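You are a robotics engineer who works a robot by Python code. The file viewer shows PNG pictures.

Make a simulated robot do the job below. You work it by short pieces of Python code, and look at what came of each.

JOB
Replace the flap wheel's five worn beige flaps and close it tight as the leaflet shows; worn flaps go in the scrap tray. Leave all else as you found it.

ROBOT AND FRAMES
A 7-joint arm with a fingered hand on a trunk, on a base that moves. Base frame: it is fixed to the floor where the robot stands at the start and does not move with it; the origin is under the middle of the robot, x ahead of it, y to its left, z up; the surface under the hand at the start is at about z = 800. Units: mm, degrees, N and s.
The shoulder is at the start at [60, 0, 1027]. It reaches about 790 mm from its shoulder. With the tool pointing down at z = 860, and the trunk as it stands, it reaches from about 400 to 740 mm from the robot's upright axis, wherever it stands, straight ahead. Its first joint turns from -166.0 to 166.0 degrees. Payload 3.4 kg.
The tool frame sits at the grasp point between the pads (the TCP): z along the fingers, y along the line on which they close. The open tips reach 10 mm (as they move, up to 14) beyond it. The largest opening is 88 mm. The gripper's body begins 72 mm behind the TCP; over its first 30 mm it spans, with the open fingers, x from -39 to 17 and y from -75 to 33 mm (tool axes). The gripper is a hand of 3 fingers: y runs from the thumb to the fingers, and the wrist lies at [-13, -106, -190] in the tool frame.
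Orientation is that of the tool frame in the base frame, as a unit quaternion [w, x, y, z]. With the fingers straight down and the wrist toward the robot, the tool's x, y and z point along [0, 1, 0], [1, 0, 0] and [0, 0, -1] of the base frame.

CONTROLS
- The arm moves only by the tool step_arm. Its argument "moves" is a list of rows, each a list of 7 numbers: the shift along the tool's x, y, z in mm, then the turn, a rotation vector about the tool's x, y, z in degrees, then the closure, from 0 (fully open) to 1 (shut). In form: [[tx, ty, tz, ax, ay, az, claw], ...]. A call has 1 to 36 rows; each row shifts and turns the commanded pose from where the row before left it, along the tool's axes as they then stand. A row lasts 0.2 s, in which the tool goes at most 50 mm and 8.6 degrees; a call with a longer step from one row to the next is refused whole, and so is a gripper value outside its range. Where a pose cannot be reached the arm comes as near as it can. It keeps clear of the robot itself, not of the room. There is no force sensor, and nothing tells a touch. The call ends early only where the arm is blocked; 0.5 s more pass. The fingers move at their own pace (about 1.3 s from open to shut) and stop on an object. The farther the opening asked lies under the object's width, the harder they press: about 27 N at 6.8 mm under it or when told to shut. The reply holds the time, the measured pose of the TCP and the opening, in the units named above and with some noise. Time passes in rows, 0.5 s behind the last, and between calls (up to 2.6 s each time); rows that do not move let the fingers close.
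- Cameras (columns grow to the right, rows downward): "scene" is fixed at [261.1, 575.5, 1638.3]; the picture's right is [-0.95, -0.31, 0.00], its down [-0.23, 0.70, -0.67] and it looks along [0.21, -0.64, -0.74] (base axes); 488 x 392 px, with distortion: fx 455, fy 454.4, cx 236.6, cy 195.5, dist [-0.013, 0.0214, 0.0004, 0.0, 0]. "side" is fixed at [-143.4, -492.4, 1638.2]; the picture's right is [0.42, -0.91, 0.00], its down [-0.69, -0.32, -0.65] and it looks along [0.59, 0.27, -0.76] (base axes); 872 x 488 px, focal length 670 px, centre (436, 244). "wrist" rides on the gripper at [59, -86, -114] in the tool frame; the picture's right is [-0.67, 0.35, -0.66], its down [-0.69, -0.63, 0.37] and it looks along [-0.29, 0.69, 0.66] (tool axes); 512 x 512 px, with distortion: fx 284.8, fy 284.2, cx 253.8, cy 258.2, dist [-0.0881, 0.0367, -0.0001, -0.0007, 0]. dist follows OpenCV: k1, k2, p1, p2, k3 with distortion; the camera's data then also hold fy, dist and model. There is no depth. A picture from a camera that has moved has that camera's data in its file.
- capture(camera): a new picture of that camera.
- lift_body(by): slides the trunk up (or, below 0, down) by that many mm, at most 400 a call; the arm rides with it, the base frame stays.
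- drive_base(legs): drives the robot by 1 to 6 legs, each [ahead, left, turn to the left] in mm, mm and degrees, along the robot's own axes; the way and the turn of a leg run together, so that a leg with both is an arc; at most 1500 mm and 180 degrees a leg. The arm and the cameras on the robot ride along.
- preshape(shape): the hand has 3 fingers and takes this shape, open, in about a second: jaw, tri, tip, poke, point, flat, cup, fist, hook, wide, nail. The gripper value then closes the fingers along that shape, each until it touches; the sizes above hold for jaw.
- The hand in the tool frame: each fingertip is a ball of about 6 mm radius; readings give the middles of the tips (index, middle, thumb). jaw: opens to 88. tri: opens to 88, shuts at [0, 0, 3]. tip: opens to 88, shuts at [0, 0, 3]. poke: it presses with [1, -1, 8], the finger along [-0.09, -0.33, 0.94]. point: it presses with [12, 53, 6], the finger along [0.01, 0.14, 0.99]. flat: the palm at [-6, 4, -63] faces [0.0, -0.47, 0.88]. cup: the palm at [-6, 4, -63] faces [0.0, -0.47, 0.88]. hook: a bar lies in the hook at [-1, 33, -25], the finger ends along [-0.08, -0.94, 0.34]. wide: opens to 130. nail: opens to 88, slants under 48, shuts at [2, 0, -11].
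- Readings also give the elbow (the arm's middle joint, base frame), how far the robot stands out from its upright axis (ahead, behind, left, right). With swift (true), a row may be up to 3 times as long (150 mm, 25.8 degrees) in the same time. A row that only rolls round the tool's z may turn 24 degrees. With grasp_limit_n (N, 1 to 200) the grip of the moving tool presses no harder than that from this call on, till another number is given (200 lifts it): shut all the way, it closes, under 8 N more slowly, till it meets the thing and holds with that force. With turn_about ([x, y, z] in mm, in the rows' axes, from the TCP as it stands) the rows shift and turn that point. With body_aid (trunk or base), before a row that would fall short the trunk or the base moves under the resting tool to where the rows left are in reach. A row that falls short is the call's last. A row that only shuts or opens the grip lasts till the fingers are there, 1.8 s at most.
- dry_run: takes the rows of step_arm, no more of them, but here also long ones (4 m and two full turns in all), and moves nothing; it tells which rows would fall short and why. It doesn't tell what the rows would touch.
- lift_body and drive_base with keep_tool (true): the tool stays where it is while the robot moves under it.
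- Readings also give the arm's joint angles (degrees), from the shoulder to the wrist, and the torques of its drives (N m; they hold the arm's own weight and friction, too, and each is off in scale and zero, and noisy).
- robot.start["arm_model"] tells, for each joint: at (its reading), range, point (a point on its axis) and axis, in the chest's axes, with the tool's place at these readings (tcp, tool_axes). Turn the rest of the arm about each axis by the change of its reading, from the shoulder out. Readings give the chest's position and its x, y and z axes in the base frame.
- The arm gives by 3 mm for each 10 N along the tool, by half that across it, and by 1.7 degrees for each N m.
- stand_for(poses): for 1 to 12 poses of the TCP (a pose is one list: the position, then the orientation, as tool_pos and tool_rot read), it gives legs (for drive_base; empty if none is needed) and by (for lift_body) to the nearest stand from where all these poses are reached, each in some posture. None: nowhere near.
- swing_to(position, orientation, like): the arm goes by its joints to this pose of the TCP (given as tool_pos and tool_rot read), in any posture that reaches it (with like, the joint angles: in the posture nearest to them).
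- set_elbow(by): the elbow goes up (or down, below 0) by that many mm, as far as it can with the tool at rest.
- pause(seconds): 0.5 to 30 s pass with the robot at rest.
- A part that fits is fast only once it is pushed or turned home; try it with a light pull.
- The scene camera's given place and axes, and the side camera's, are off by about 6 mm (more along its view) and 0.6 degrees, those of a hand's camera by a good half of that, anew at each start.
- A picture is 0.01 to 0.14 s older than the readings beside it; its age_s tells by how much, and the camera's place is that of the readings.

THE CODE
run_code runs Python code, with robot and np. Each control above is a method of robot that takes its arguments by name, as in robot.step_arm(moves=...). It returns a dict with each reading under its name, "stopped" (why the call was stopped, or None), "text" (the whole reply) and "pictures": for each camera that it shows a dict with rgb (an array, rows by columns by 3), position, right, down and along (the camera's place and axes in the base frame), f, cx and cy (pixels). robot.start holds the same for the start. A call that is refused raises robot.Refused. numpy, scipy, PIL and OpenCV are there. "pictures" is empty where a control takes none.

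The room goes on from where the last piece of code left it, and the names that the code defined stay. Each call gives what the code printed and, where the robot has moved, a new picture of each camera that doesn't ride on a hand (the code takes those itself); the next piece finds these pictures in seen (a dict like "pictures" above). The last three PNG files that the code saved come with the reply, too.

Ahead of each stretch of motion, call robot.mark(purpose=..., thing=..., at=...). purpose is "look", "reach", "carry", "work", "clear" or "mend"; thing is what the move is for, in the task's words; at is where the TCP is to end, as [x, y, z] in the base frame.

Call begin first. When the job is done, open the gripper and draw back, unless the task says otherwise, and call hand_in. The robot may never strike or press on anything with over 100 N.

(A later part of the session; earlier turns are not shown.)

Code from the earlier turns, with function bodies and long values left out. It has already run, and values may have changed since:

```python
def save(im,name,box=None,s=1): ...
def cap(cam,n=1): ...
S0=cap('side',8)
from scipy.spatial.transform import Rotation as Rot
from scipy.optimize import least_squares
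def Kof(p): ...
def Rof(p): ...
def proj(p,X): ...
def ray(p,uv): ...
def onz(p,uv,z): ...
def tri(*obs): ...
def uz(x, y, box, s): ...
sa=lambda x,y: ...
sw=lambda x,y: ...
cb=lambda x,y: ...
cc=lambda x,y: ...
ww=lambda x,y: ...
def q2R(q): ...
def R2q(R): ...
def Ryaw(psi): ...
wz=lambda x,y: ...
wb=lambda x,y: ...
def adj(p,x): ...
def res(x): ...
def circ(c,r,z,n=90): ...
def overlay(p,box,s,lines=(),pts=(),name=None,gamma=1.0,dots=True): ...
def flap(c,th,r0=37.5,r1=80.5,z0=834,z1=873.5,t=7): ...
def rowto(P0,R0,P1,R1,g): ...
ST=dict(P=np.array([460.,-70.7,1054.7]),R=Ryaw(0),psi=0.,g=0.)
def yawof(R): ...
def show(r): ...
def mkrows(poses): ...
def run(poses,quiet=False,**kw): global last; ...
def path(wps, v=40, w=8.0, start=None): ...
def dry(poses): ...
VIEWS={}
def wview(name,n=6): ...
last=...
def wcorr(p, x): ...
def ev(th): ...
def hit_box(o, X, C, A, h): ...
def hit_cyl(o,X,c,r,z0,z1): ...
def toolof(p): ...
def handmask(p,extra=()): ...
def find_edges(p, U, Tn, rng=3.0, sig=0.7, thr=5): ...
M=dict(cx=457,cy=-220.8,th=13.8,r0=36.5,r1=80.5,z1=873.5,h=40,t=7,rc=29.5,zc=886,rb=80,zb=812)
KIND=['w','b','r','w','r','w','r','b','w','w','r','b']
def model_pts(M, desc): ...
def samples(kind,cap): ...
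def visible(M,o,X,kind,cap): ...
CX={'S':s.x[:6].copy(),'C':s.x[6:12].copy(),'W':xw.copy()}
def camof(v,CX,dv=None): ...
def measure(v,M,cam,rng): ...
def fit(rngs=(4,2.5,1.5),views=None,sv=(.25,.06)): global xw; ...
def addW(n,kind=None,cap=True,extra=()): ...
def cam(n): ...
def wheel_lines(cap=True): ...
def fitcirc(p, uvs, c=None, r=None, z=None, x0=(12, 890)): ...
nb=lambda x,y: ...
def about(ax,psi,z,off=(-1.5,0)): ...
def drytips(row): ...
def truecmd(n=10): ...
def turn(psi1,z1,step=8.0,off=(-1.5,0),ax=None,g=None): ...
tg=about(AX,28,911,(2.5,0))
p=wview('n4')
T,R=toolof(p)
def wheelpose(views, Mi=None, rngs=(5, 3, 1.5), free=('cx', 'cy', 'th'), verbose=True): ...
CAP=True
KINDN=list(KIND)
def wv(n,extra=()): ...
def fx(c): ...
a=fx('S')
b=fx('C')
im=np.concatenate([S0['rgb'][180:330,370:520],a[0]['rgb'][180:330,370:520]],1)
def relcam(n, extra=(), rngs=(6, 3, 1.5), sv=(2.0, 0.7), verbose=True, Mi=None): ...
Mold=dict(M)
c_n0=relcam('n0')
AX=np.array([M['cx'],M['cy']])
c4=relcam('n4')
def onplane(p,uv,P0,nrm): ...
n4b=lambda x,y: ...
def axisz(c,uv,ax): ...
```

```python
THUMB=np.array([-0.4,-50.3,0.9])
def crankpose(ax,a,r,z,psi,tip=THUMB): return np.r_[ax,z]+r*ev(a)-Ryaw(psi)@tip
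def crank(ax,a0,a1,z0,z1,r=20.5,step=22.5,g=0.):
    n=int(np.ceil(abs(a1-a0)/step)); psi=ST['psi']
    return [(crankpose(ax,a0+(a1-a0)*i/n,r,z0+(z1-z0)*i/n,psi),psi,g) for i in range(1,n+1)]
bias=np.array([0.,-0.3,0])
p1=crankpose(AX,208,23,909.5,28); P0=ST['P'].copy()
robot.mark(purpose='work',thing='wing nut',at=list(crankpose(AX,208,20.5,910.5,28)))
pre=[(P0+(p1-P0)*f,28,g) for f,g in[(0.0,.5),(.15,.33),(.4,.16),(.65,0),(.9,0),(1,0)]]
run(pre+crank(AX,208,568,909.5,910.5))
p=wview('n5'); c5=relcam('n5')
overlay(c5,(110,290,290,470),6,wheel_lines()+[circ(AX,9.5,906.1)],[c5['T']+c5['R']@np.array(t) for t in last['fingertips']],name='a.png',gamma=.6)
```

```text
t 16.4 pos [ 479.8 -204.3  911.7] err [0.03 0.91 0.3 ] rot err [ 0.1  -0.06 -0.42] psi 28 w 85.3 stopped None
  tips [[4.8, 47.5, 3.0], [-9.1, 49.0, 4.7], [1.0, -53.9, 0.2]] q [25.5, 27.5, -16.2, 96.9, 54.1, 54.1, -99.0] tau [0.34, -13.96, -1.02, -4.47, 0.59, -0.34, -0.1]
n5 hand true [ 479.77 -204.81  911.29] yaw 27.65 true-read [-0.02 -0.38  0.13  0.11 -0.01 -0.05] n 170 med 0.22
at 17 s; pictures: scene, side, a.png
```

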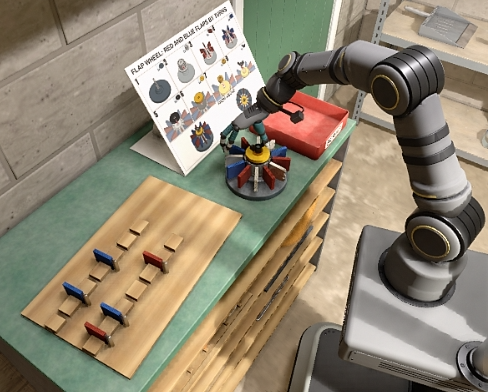

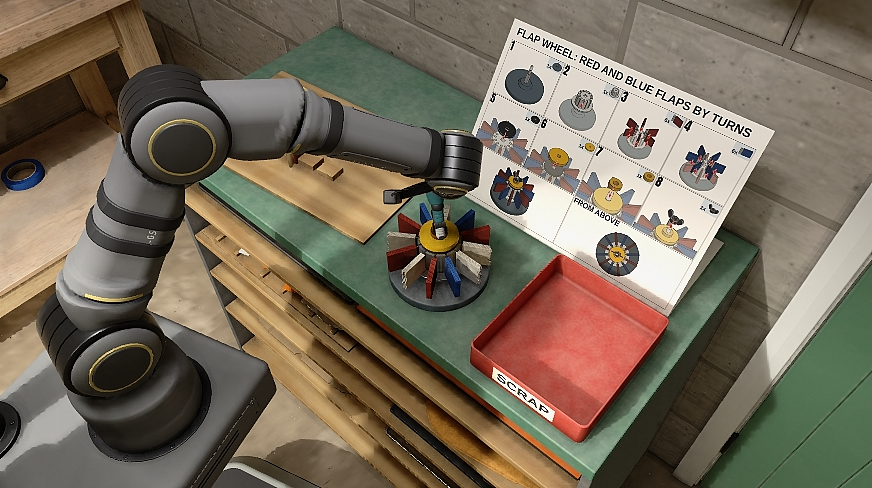

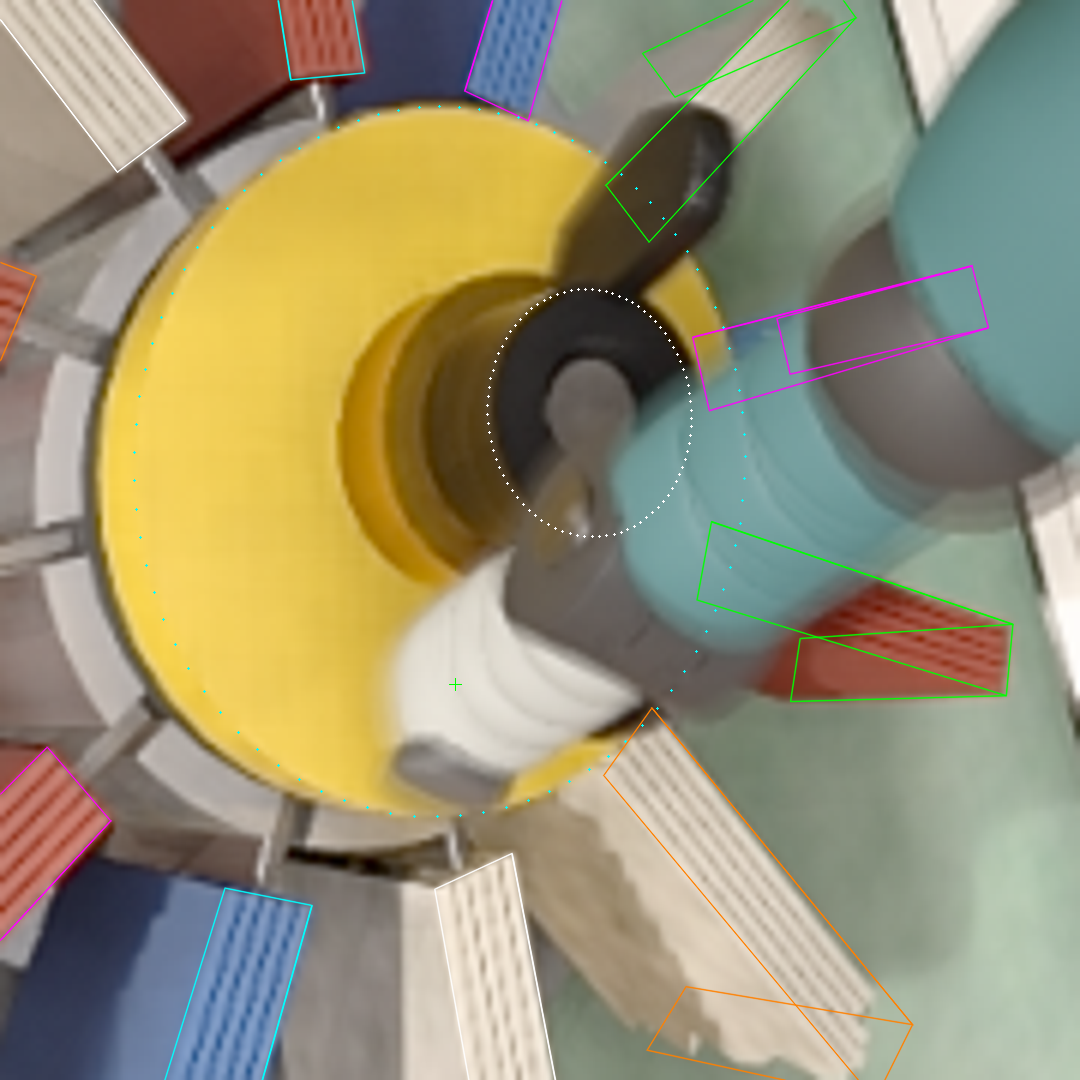

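```python
last=robot.pause(seconds=0.5); show(last)
p=wview('n5'); c5=relcam('n5')
def circfit(c,ctr,r,z,free=('z',),rng=3,arc=(0,360),mask=None,n=72,sel=None,thr=5):
    q=dict(x=ctr[0],y=ctr[1],r=r,z=z); a=np.radians(np.linspace(arc[0],arc[1],n,endpoint=False))
    pts=lambda q,a:np.stack([q['x']+q['r']*np.cos(a),q['y']+q['r']*np.sin(a),np.full(len(a),q['z'])],1)
    for rg in(rng,rng*.6,1.2):
        U=proj(c,pts(q,a)); Tn=proj(c,pts(q,a+.01))-U; Tn/=np.linalg.norm(Tn,axis=1)[:,None]
        E,N,ok,st=find_edges(c,U,Tn,rg,thr=thr)
        if mask is not None: ok&=mask[np.clip(U[:,1].astype(int),0,511),np.clip(U[:,0].astype(int),0,511)]==0
        def res(x):
            qq=dict(q); qq.update(zip(free,x)); e=((proj(c,pts(qq,a[ok]))-E[ok])*N[ok]).sum(1); return np.sign(e)*np.sqrt(np.log1p((e/(.3*rg))**2))
        so=least_squares(res,[q[k] for k in free]); q.update(zip(free,so.x))
    print({k:round(float(v),2) for k,v in q.items()},'n',ok.sum(),'med',np.median(np.abs(so.fun)).round(2)); return q
overlay(c5,(160,310,260,410),11,[circ(AX,9.5,906.1),circ(AX,9.5,907.6),circ(AX,12.7,894.8),circ(AX,4.2,905.5)],[c5['T']+c5['R']@np.array(t) for t in last['fingertips']],name='a.png',gamma=.5)
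overlay(c4,(170,260,270,360),11,[circ(AX,9.5,906.1),circ(AX,9.5,907.6),circ(AX,12.7,894.8),circ(AX,4.2,905.5)],name='b.png',gamma=.5)
```

```text
t 17.4 pos [ 479.6 -204.8  912.1] err [-0.17  0.41  0.7 ] rot err [ 0.1  -0.06 -0.26] psi 28 w 87.2 stopped None
  tips [[4.8, 47.5, 3.0], [-9.1, 49.0, 4.7], [0.5, -50.9, 1.0]] q [25.6, 27.5, -16.2, 96.8, 54.1, 54.1, -99.1] tau [0.23, -11.99, -0.84, -4.64, 0.46, -0.14, -0.08]
n5 hand true [ 479.88 -204.83  911.49] yaw 27.67 true-read [ 0.3   0.08 -0.07  0.15 -0.02 -0.05] n 176 med 0.18
at 17 s; pictures: scene, side, a.png, b.png
```

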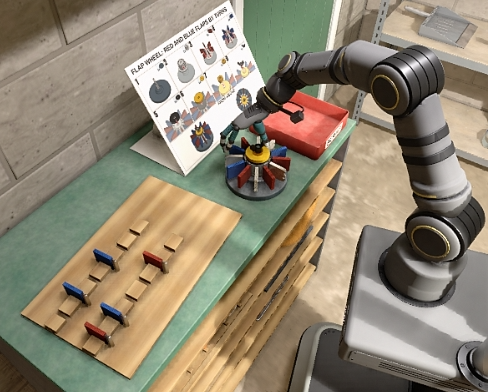

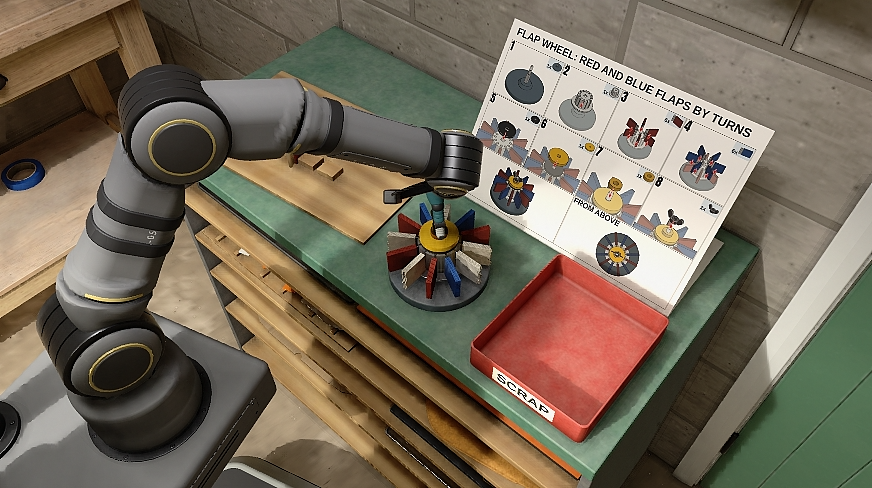

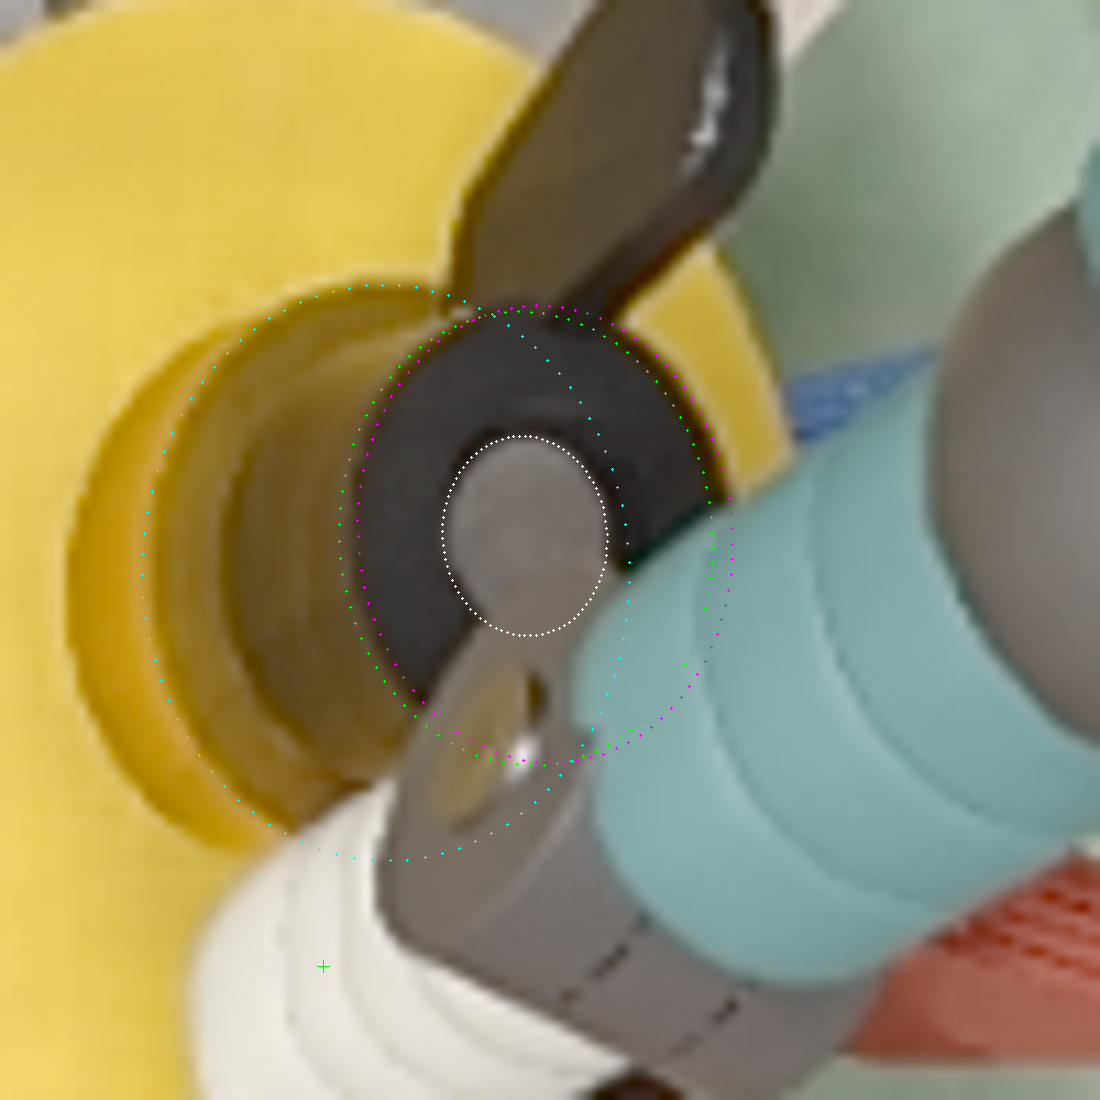

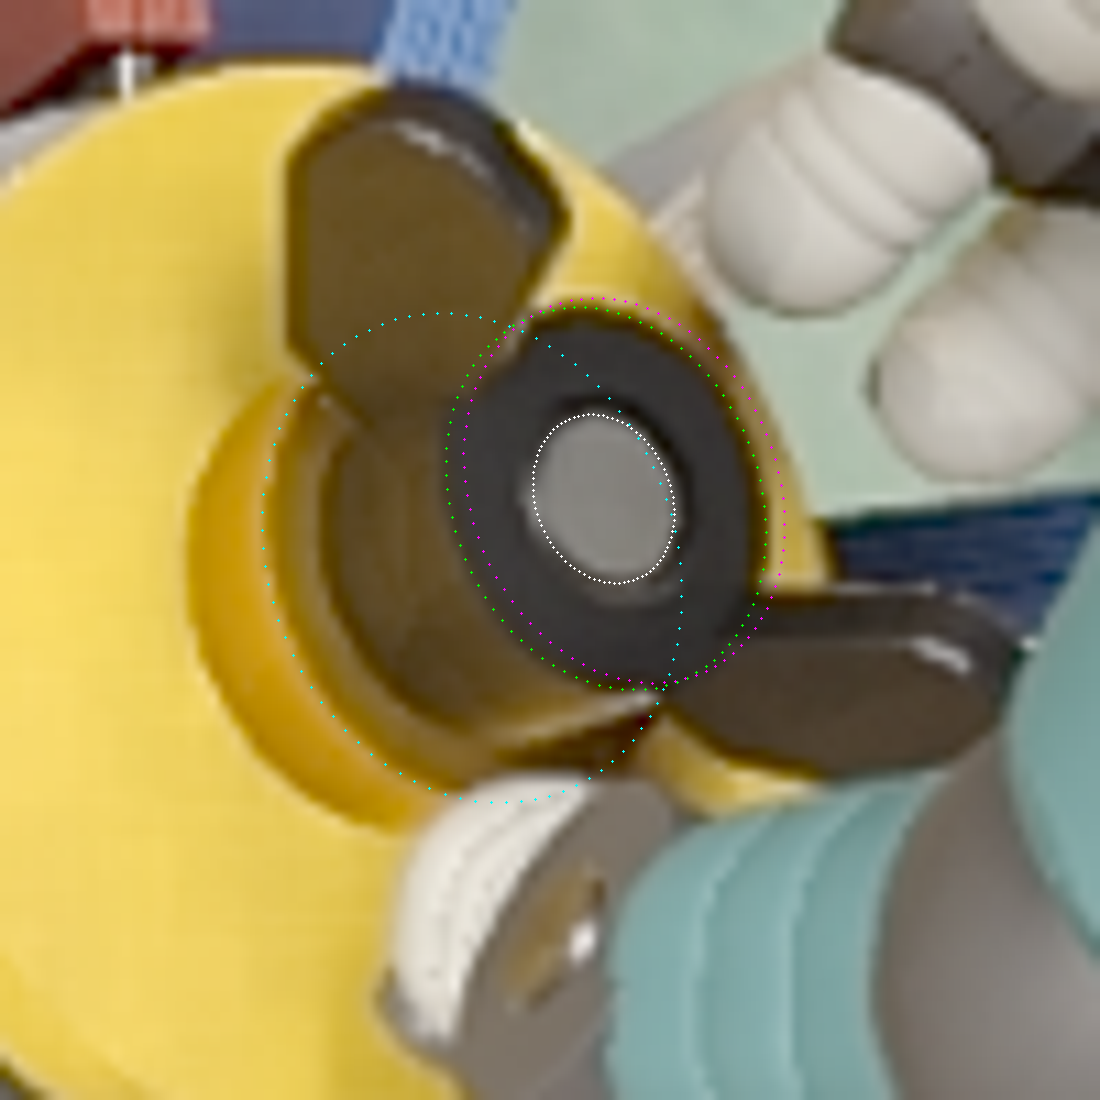

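```python
def look(name,wait=True):
    global last
    if wait:
        for i in range(4): robot.capture(camera='wrist')
    p=wview(name,4); return p
robot.mark(purpose='work',thing='wing nut',at=list(crankpose(AX,208,20.5,913,28)))
run(crank(AX,208,928,910.5,913))
p=look('n6'); c=relcam('n6'); print(p['spread'])
overlay(c,(160,310,260,410),11,[circ(AX,9.5,906.1+3),circ(AX,9.5,906.1+4.5),circ(AX,12.7,894.8),circ(AX,4.2,905.5)],name='a.png',gamma=.5)
```

```text
t 24.4 pos [ 479.5 -205.6  916.4] err [-0.27 -0.39  2.5 ] rot err [ 0.16  0.04 -0.1 ] psi 28 w 86.3 stopped None
  tips [[4.8, 47.5, 3.0], [-8.5, 49.9, 3.6], [17.0, -56.1, -3.7]] q [26.5, 27.1, -14.9, 96.4, 52.9, 54.3, -98.2] tau [0.23, -13.02, -0.65, -3.6, 0.48, 0.02, 0.06]
n6 hand true [ 479.93 -204.29  915.02] yaw 28.06 true-read [0.   0.41 1.09 0.03 0.13 0.1 ] n 189 med 0.21
[0. 0. 0.]
at 24 s; pictures: scene, side, a.png
```

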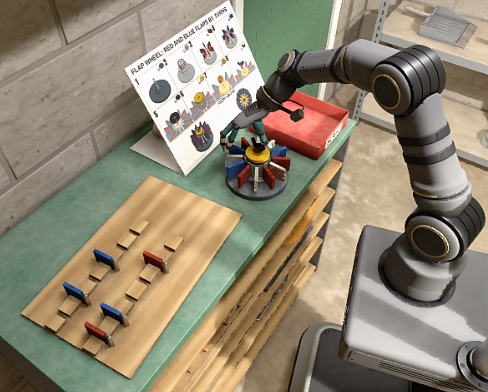

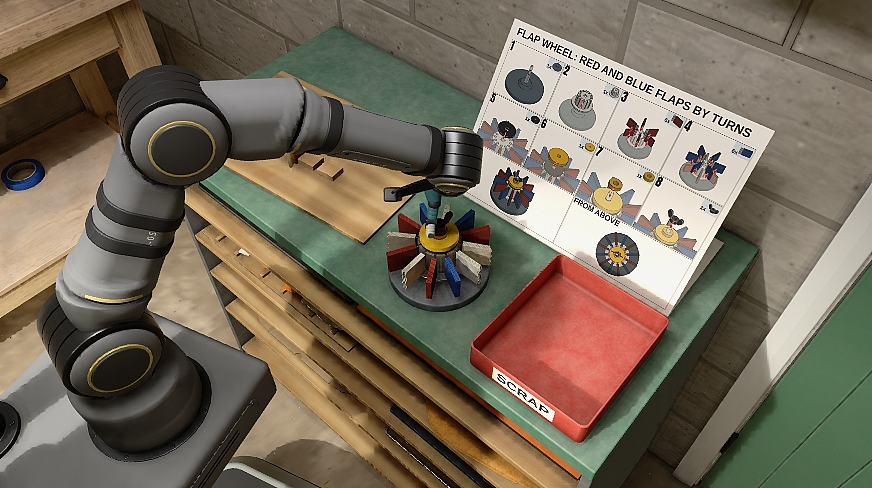

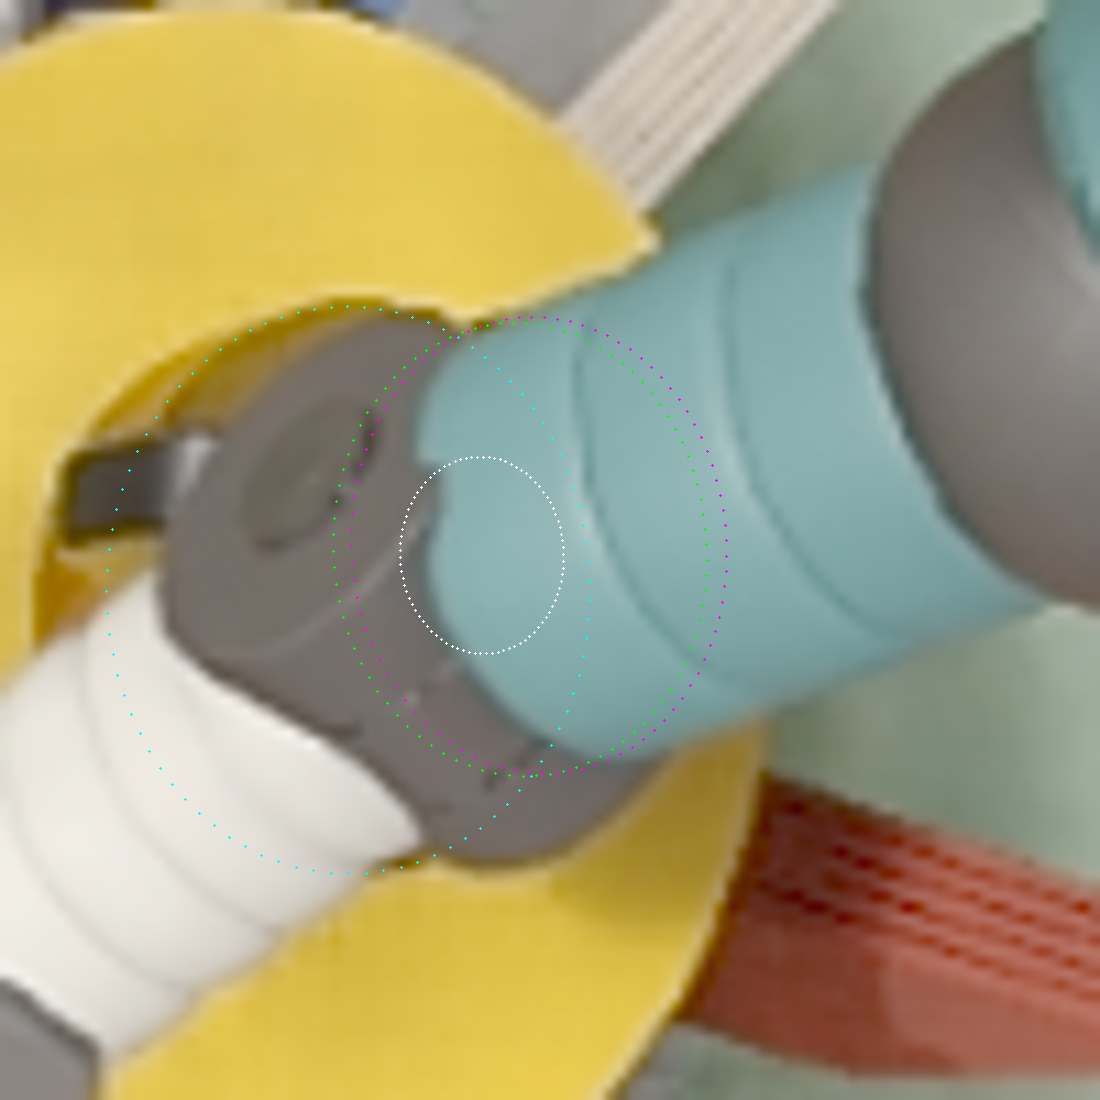

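```python
last=robot.pause(seconds=0.5); show(last)
p=look('n6'); c=relcam('n6')
tp=c['T']+c['R']@np.array(last['fingertips'][2]); d=tp[:2]-AX; print(tp,np.linalg.norm(d),np.degrees(np.arctan2(d[1],d[0])))
overlay(c,(100,270,320,470),5,[circ(AX,9.5,906.1+3)],[tp],name='a.png',gamma=.6)
a=fx('S'); b=fx('C'); wheelpose([a]); wheelpose([b])
overlay(a[1],(400,180,480,260),12,[],[tp],name='b.png',gamma=.6)
overlay(b[1],(225,115,290,180),14,[],[tp],name='c.png',gamma=.6)
```

```text
t 24.9 pos [ 479.7 -205.8  916.5] err [-0.07 -0.59  2.6 ] rot err [ 0.16  0.04 -0.26] psi 28 w 86.9 stopped None
  tips [[4.8, 47.5, 3.0], [-8.5, 49.9, 3.6], [1.5, -50.9, 0.7]] q [26.6, 27.0, -14.9, 96.5, 53.0, 54.2, -98.2] tau [-0.12, -12.81, -0.85, -3.89, 0.36, 0.05, 0.06]
n6 hand true [ 480.12 -204.92  915.01] yaw 27.81 true-read [-0.13 -0.1  -0.21  0.08 -0.08  0.02] n 176 med 0.21
[ 434.4  -227.34  914.22] 20.768139563887736 -157.9706534353291
{'cx': 453.4, 'cy': -219.46, 'th': 14.11} n 243 med 0.32
{'cx': 453.63, 'cy': -219.58, 'th': 14.12} n 230 med 0.33
at 25 s; pictures: scene, side, a.png, b.png, c.png
```

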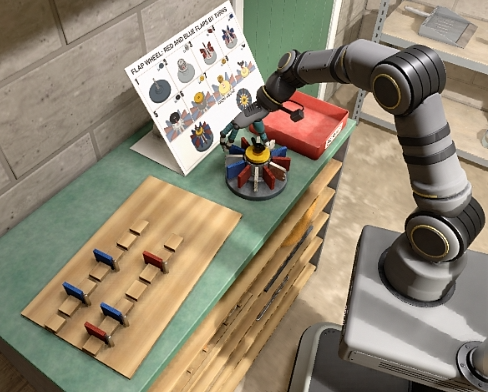

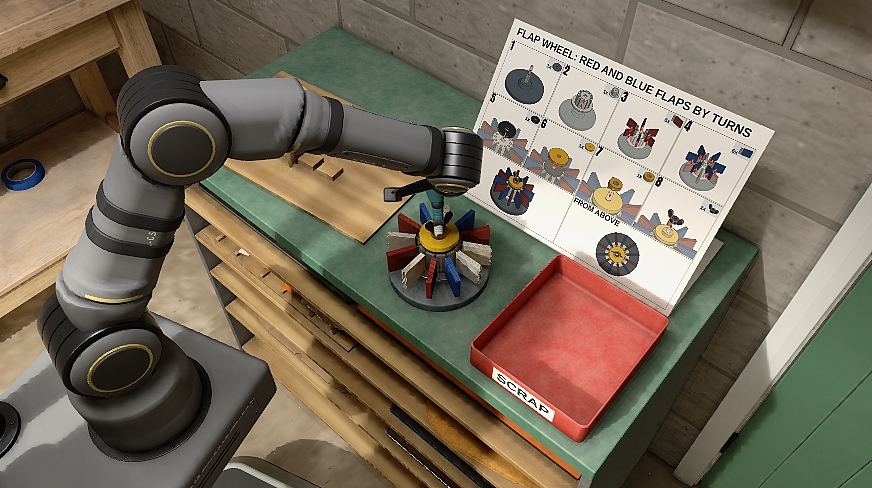

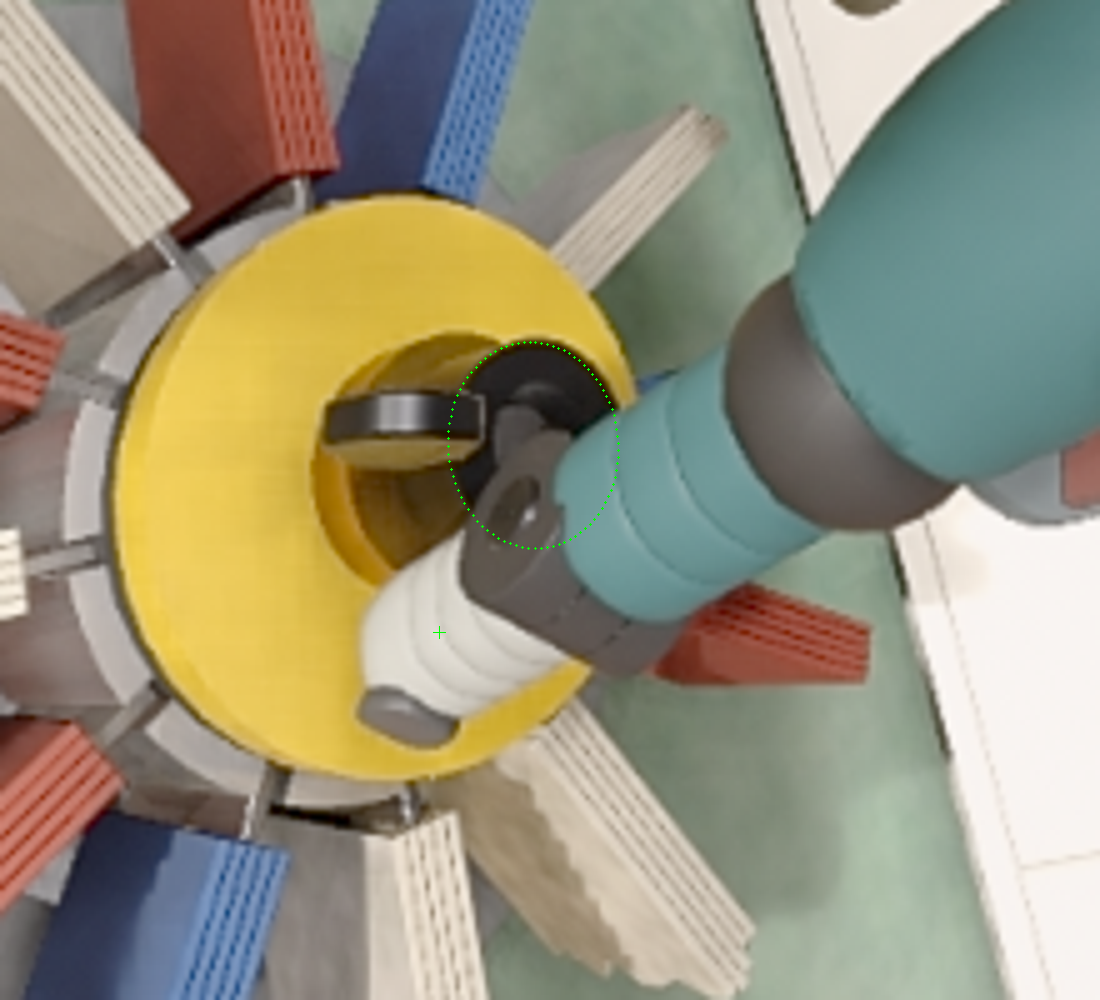

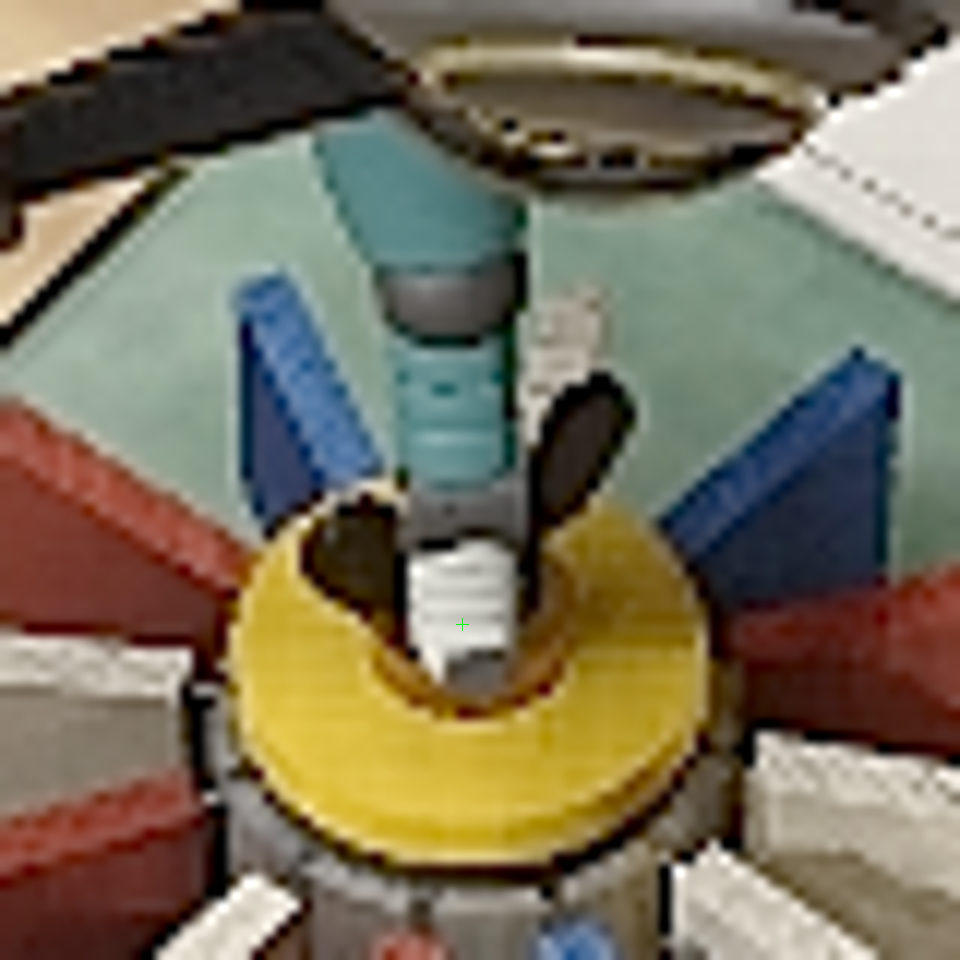

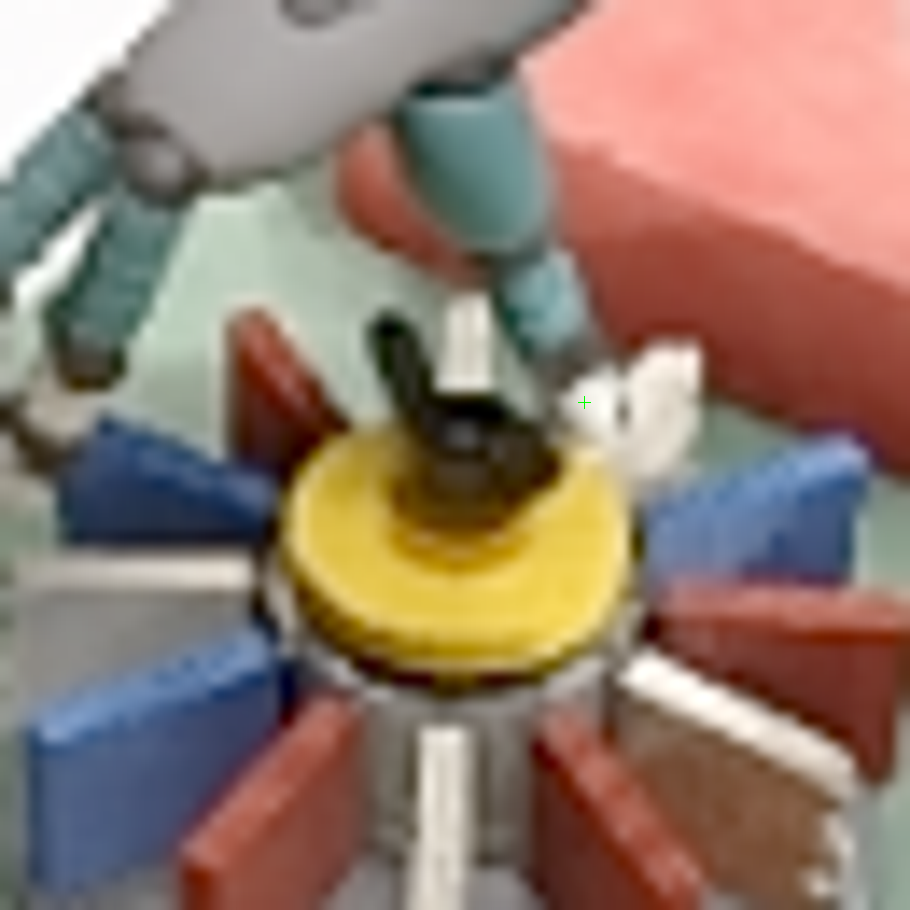

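```python
TH2=np.array([0.3,-35.5,3.3])
def crank(ax,a0,a1,z0,z1,r=20,step=20,g=0.33,tip=TH2):
    n=int(np.ceil(abs(a1-a0)/step)); psi=ST['psi']
    return [(crankpose(ax,a0+(a1-a0)*i/n,r,z0+(z1-z0)*i/n,psi,tip),psi,g) for i in range(1,n+1)]
q=circfit(c,AX,9.5,909,free=('z',),arc=(-20,110),n=30)
robot.mark(purpose='work',thing='wing nut',at=list(crankpose(AX,208,20,908,28,TH2)))
pre=[(crankpose(AX,208,14,911,28,TH2),28,0.),(crankpose(AX,212,20,908,28,TH2),28,0.15),(crankpose(AX,220,21,907,28,TH2),28,0.33)]
run(pre+crank(AX,220,568,906.5,908))
last=robot.pause(seconds=0.5); show(last)
p=look('n7'); c=relcam('n7')
tp=c['T']+c['R']@np.array(last['fingertips'][2]); d=tp[:2]-AX; print(tp,np.linalg.norm(d),np.degrees(np.arctan2(d[1],d[0])))
overlay(c,(140,270,280,410),8,[circ(AX,9.5,909.1),circ(AX,9.5,910.6)],[tp],name='a.png',gamma=.55)
b=fx('C'); overlay(b[1],(225,115,290,180),14,[],[tp],name='c.png',gamma=.6)
```

```text
{'x': 453.65, 'y': -219.55, 'r': 9.5, 'z': 910.34} n 28 med 0.63
t 29.6 pos [ 467.  -212.5  912.2] err [-0.48  0.04  0.9 ] rot err [ 0.06  0.1  -0.1 ] psi 28 w 61.3 stopped None
  tips [[4.8, 34.5, 3.9], [-8.3, 34.6, 3.3], [-1.3, -38.0, 2.9]] q [28.6, 26.3, -14.6, 98.2, 52.9, 54.6, -100.3] tau [-0.15, -13.13, -0.43, -4.04, 0.6, -0.07, -0.05]
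t 30.1 pos [ 467.2 -212.3  912.3] err [-0.28  0.24  1.  ] rot err [ 0.16  0.04 -0.1 ] psi 28 w 58.0 stopped None
  tips [[4.8, 34.5, 3.9], [-8.3, 34.6, 3.3], [-1.3, -36.7, 1.8]] q [28.6, 26.2, -14.6, 98.2, 52.9, 54.6, -100.4] tau [0.02, -12.21, -0.56, -4.26, 0.5, -0.05, 0.02]
n7 hand true [ 467.09 -212.34  912.55] yaw 27.9 true-read [-0.32 -0.71 -0.38  0.09  0.17 -0.04] n 185 med 0.21
[ 435.26 -230.66  910.77] 21.48327149231028 -148.86287739006286
at 30 s; pictures: scene, side, a.png, c.png
```

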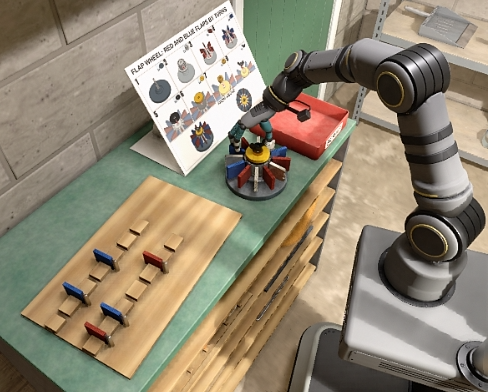

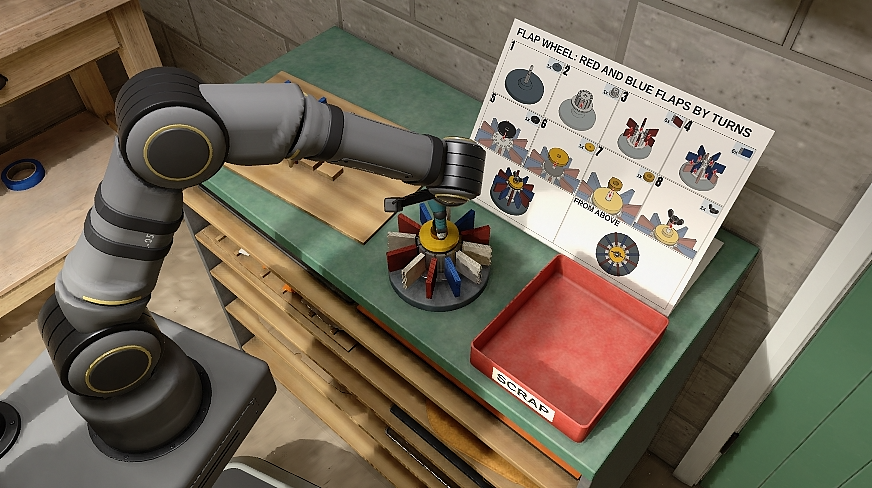

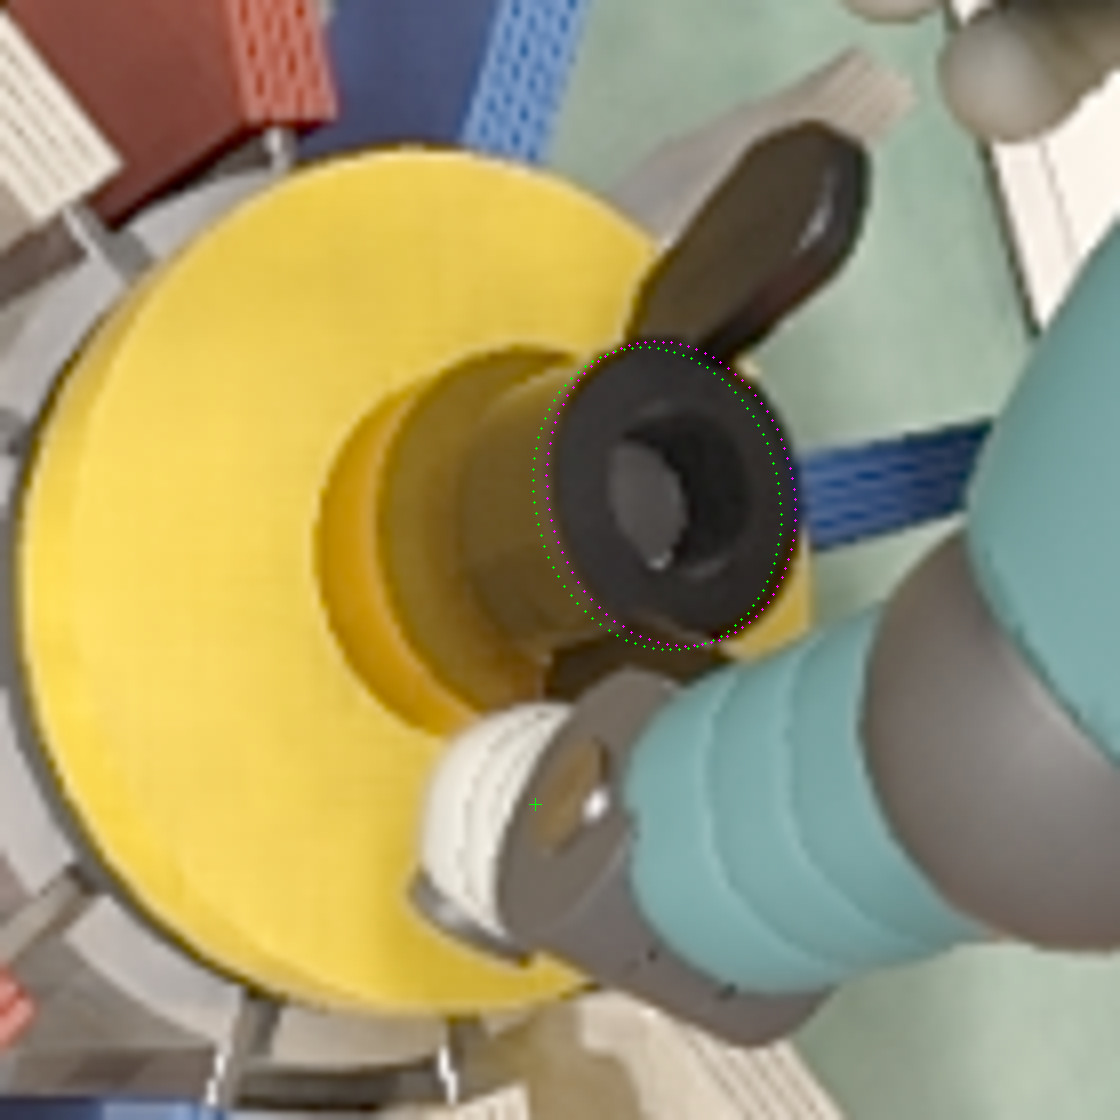

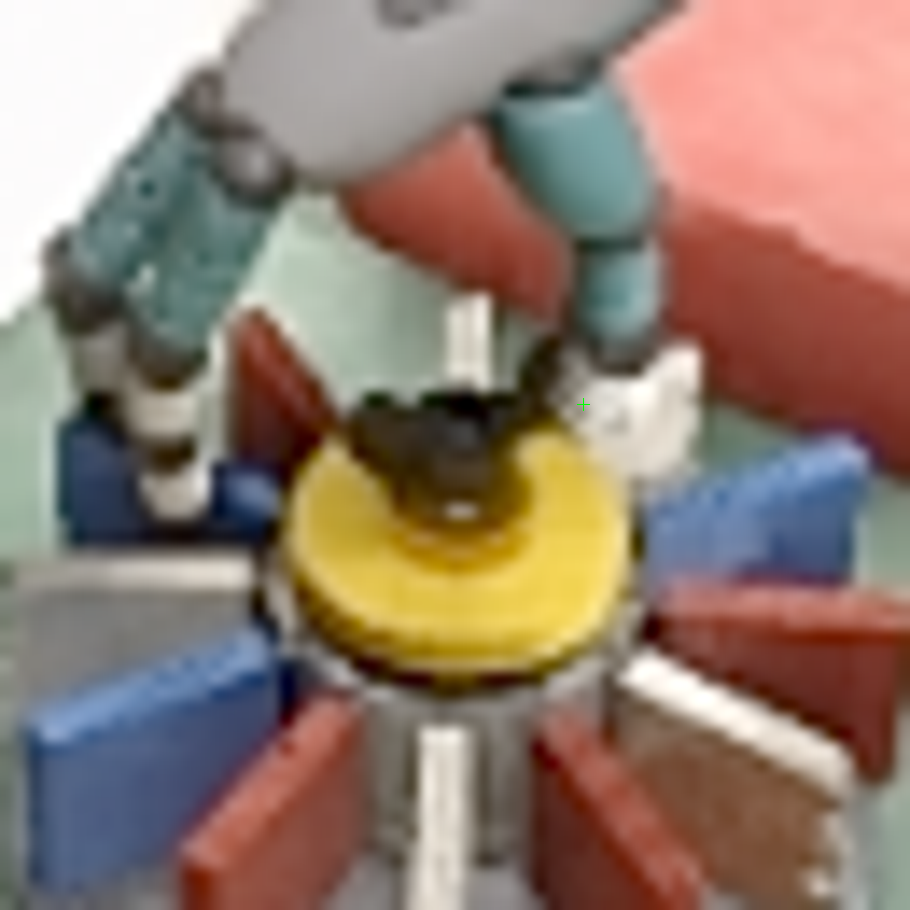

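```python
def nutz(c,z0): 
    q=circfit(c,AX,9.5,z0,free=('z','r'),arc=(-30,200),n=46,rng=2.0,thr=2); return q
nutz(c,911.2)
robot.mark(purpose='work',thing='wing nut',at=list(crankpose(AX,208,20,909.5,28,TH2)))
run(crank(AX,208,568,908,909.5))
p=look('n8'); c=relcam('n8'); q=nutz(c,912.7)
overlay(c,(140,270,280,410),8,[circ(AX,9.5,911.2),circ(AX,9.5,912.8)],name='a.png',gamma=.55)
```

```text
{'x': 453.65, 'y': -219.55, 'r': 9.76, 'z': 911.16} n 44 med 0.32
t 34.1 pos [ 466.6 -213.9  914.8] err [-0.88 -1.36  2.  ] rot err [ 0.    0.   -0.01] psi 28 w 58.5 stopped None
  tips [[4.8, 34.5, 3.9], [-8.3, 34.6, 3.3], [1.2, -35.9, 2.2]] q [26.9, 26.4, -16.7, 97.9, 53.6, 55.5, -100.6] tau [0.06, -12.19, -0.95, -3.85, 0.45, 0.03, 0.03]
n8 hand true [ 467.05 -212.47  914.99] yaw 27.96 true-read [-0.48 -0.32  0.43  0.05  0.06 -0.05] n 192 med 0.22
{'x': 453.65, 'y': -219.55, 'r': 9.56, 'z': 912.26} n 45 med 0.67
at 34 s; pictures: scene, side, a.png
```

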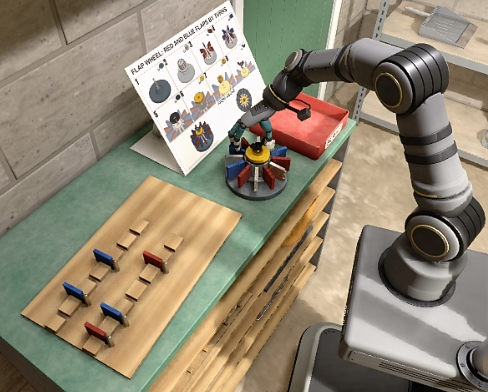

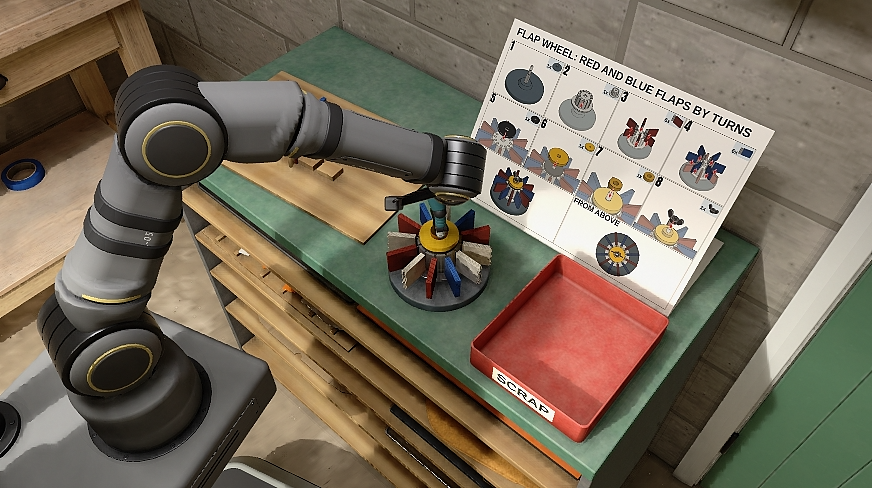

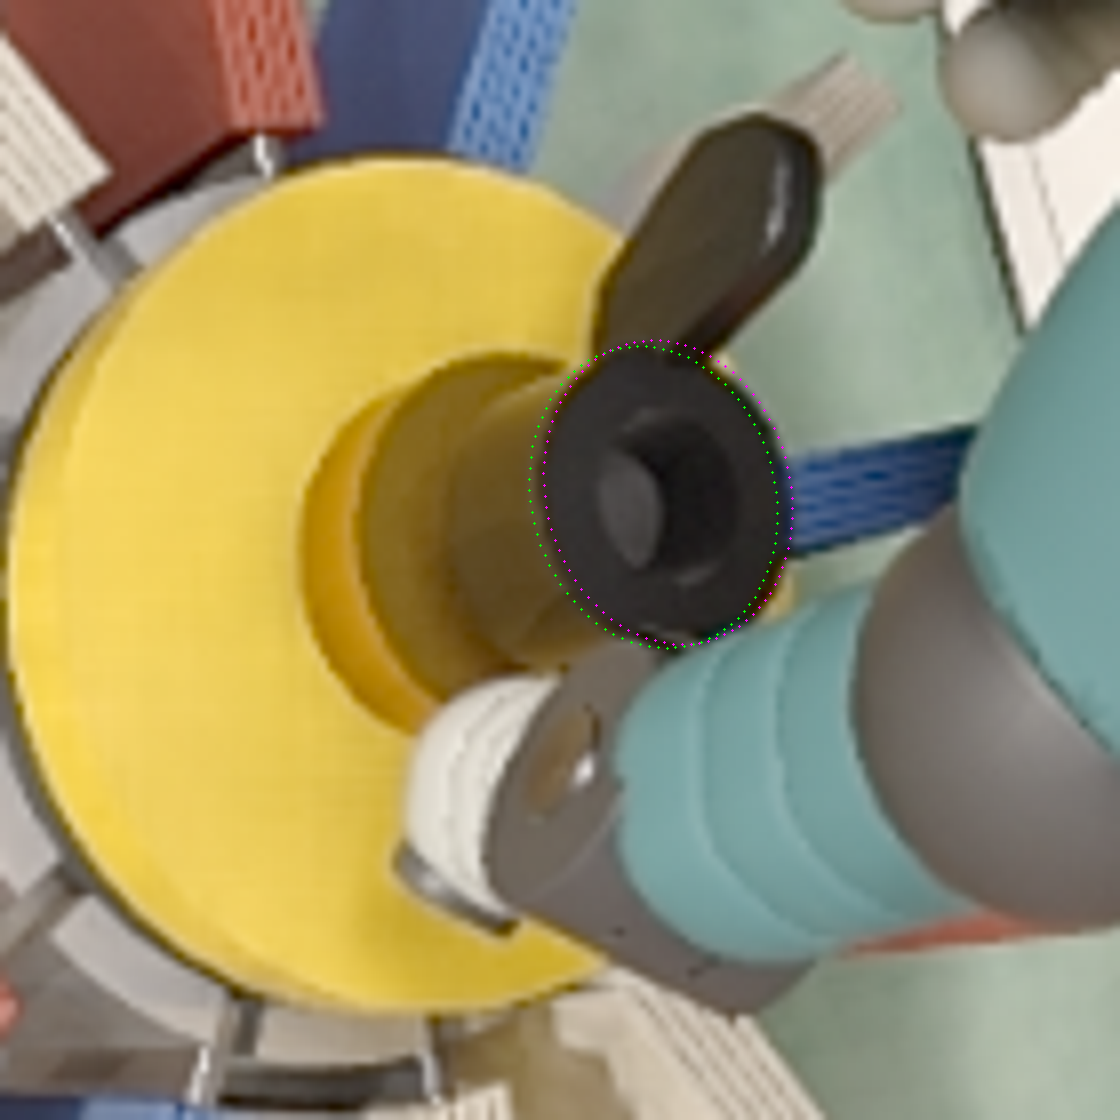

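```python
robot.mark(purpose='work',thing='wing nut',at=list(crankpose(AX,208,20.5,910.5,28,TH2)))
run(crank(AX,208,568,909.5,910.5,r=20.5,step=18))
p=look('n9'); c=relcam('n9'); q=nutz(c,914)
overlay(c,(140,270,280,410),8,[circ(AX,9.5,912.6),circ(AX,9.5,914.1)],name='a.png',gamma=.55)
```

```text
t 38.5 pos [ 466.1 -213.4  914.7] err [-0.94 -0.63  0.9 ] rot err [ 0.    0.   -0.01] psi 28 w 58.4 stopped None
  tips [[4.8, 34.5, 3.9], [-8.3, 34.6, 3.3], [1.2, -35.9, 2.2]] q [27.4, 26.2, -16.1, 98.1, 53.4, 55.3, -100.5] tau [0.22, -12.03, -0.73, -3.92, 0.47, 0.01, 0.04]
n9 hand true [ 466.48 -212.22  914.87] yaw 27.96 true-read [-0.55 -0.6   0.41  0.06  0.03 -0.05] n 198 med 0.22
{'x': 453.65, 'y': -219.55, 'r': 9.56, 'z': 912.23} n 45 med 0.65
at 39 s; pictures: scene, side, a.png
```

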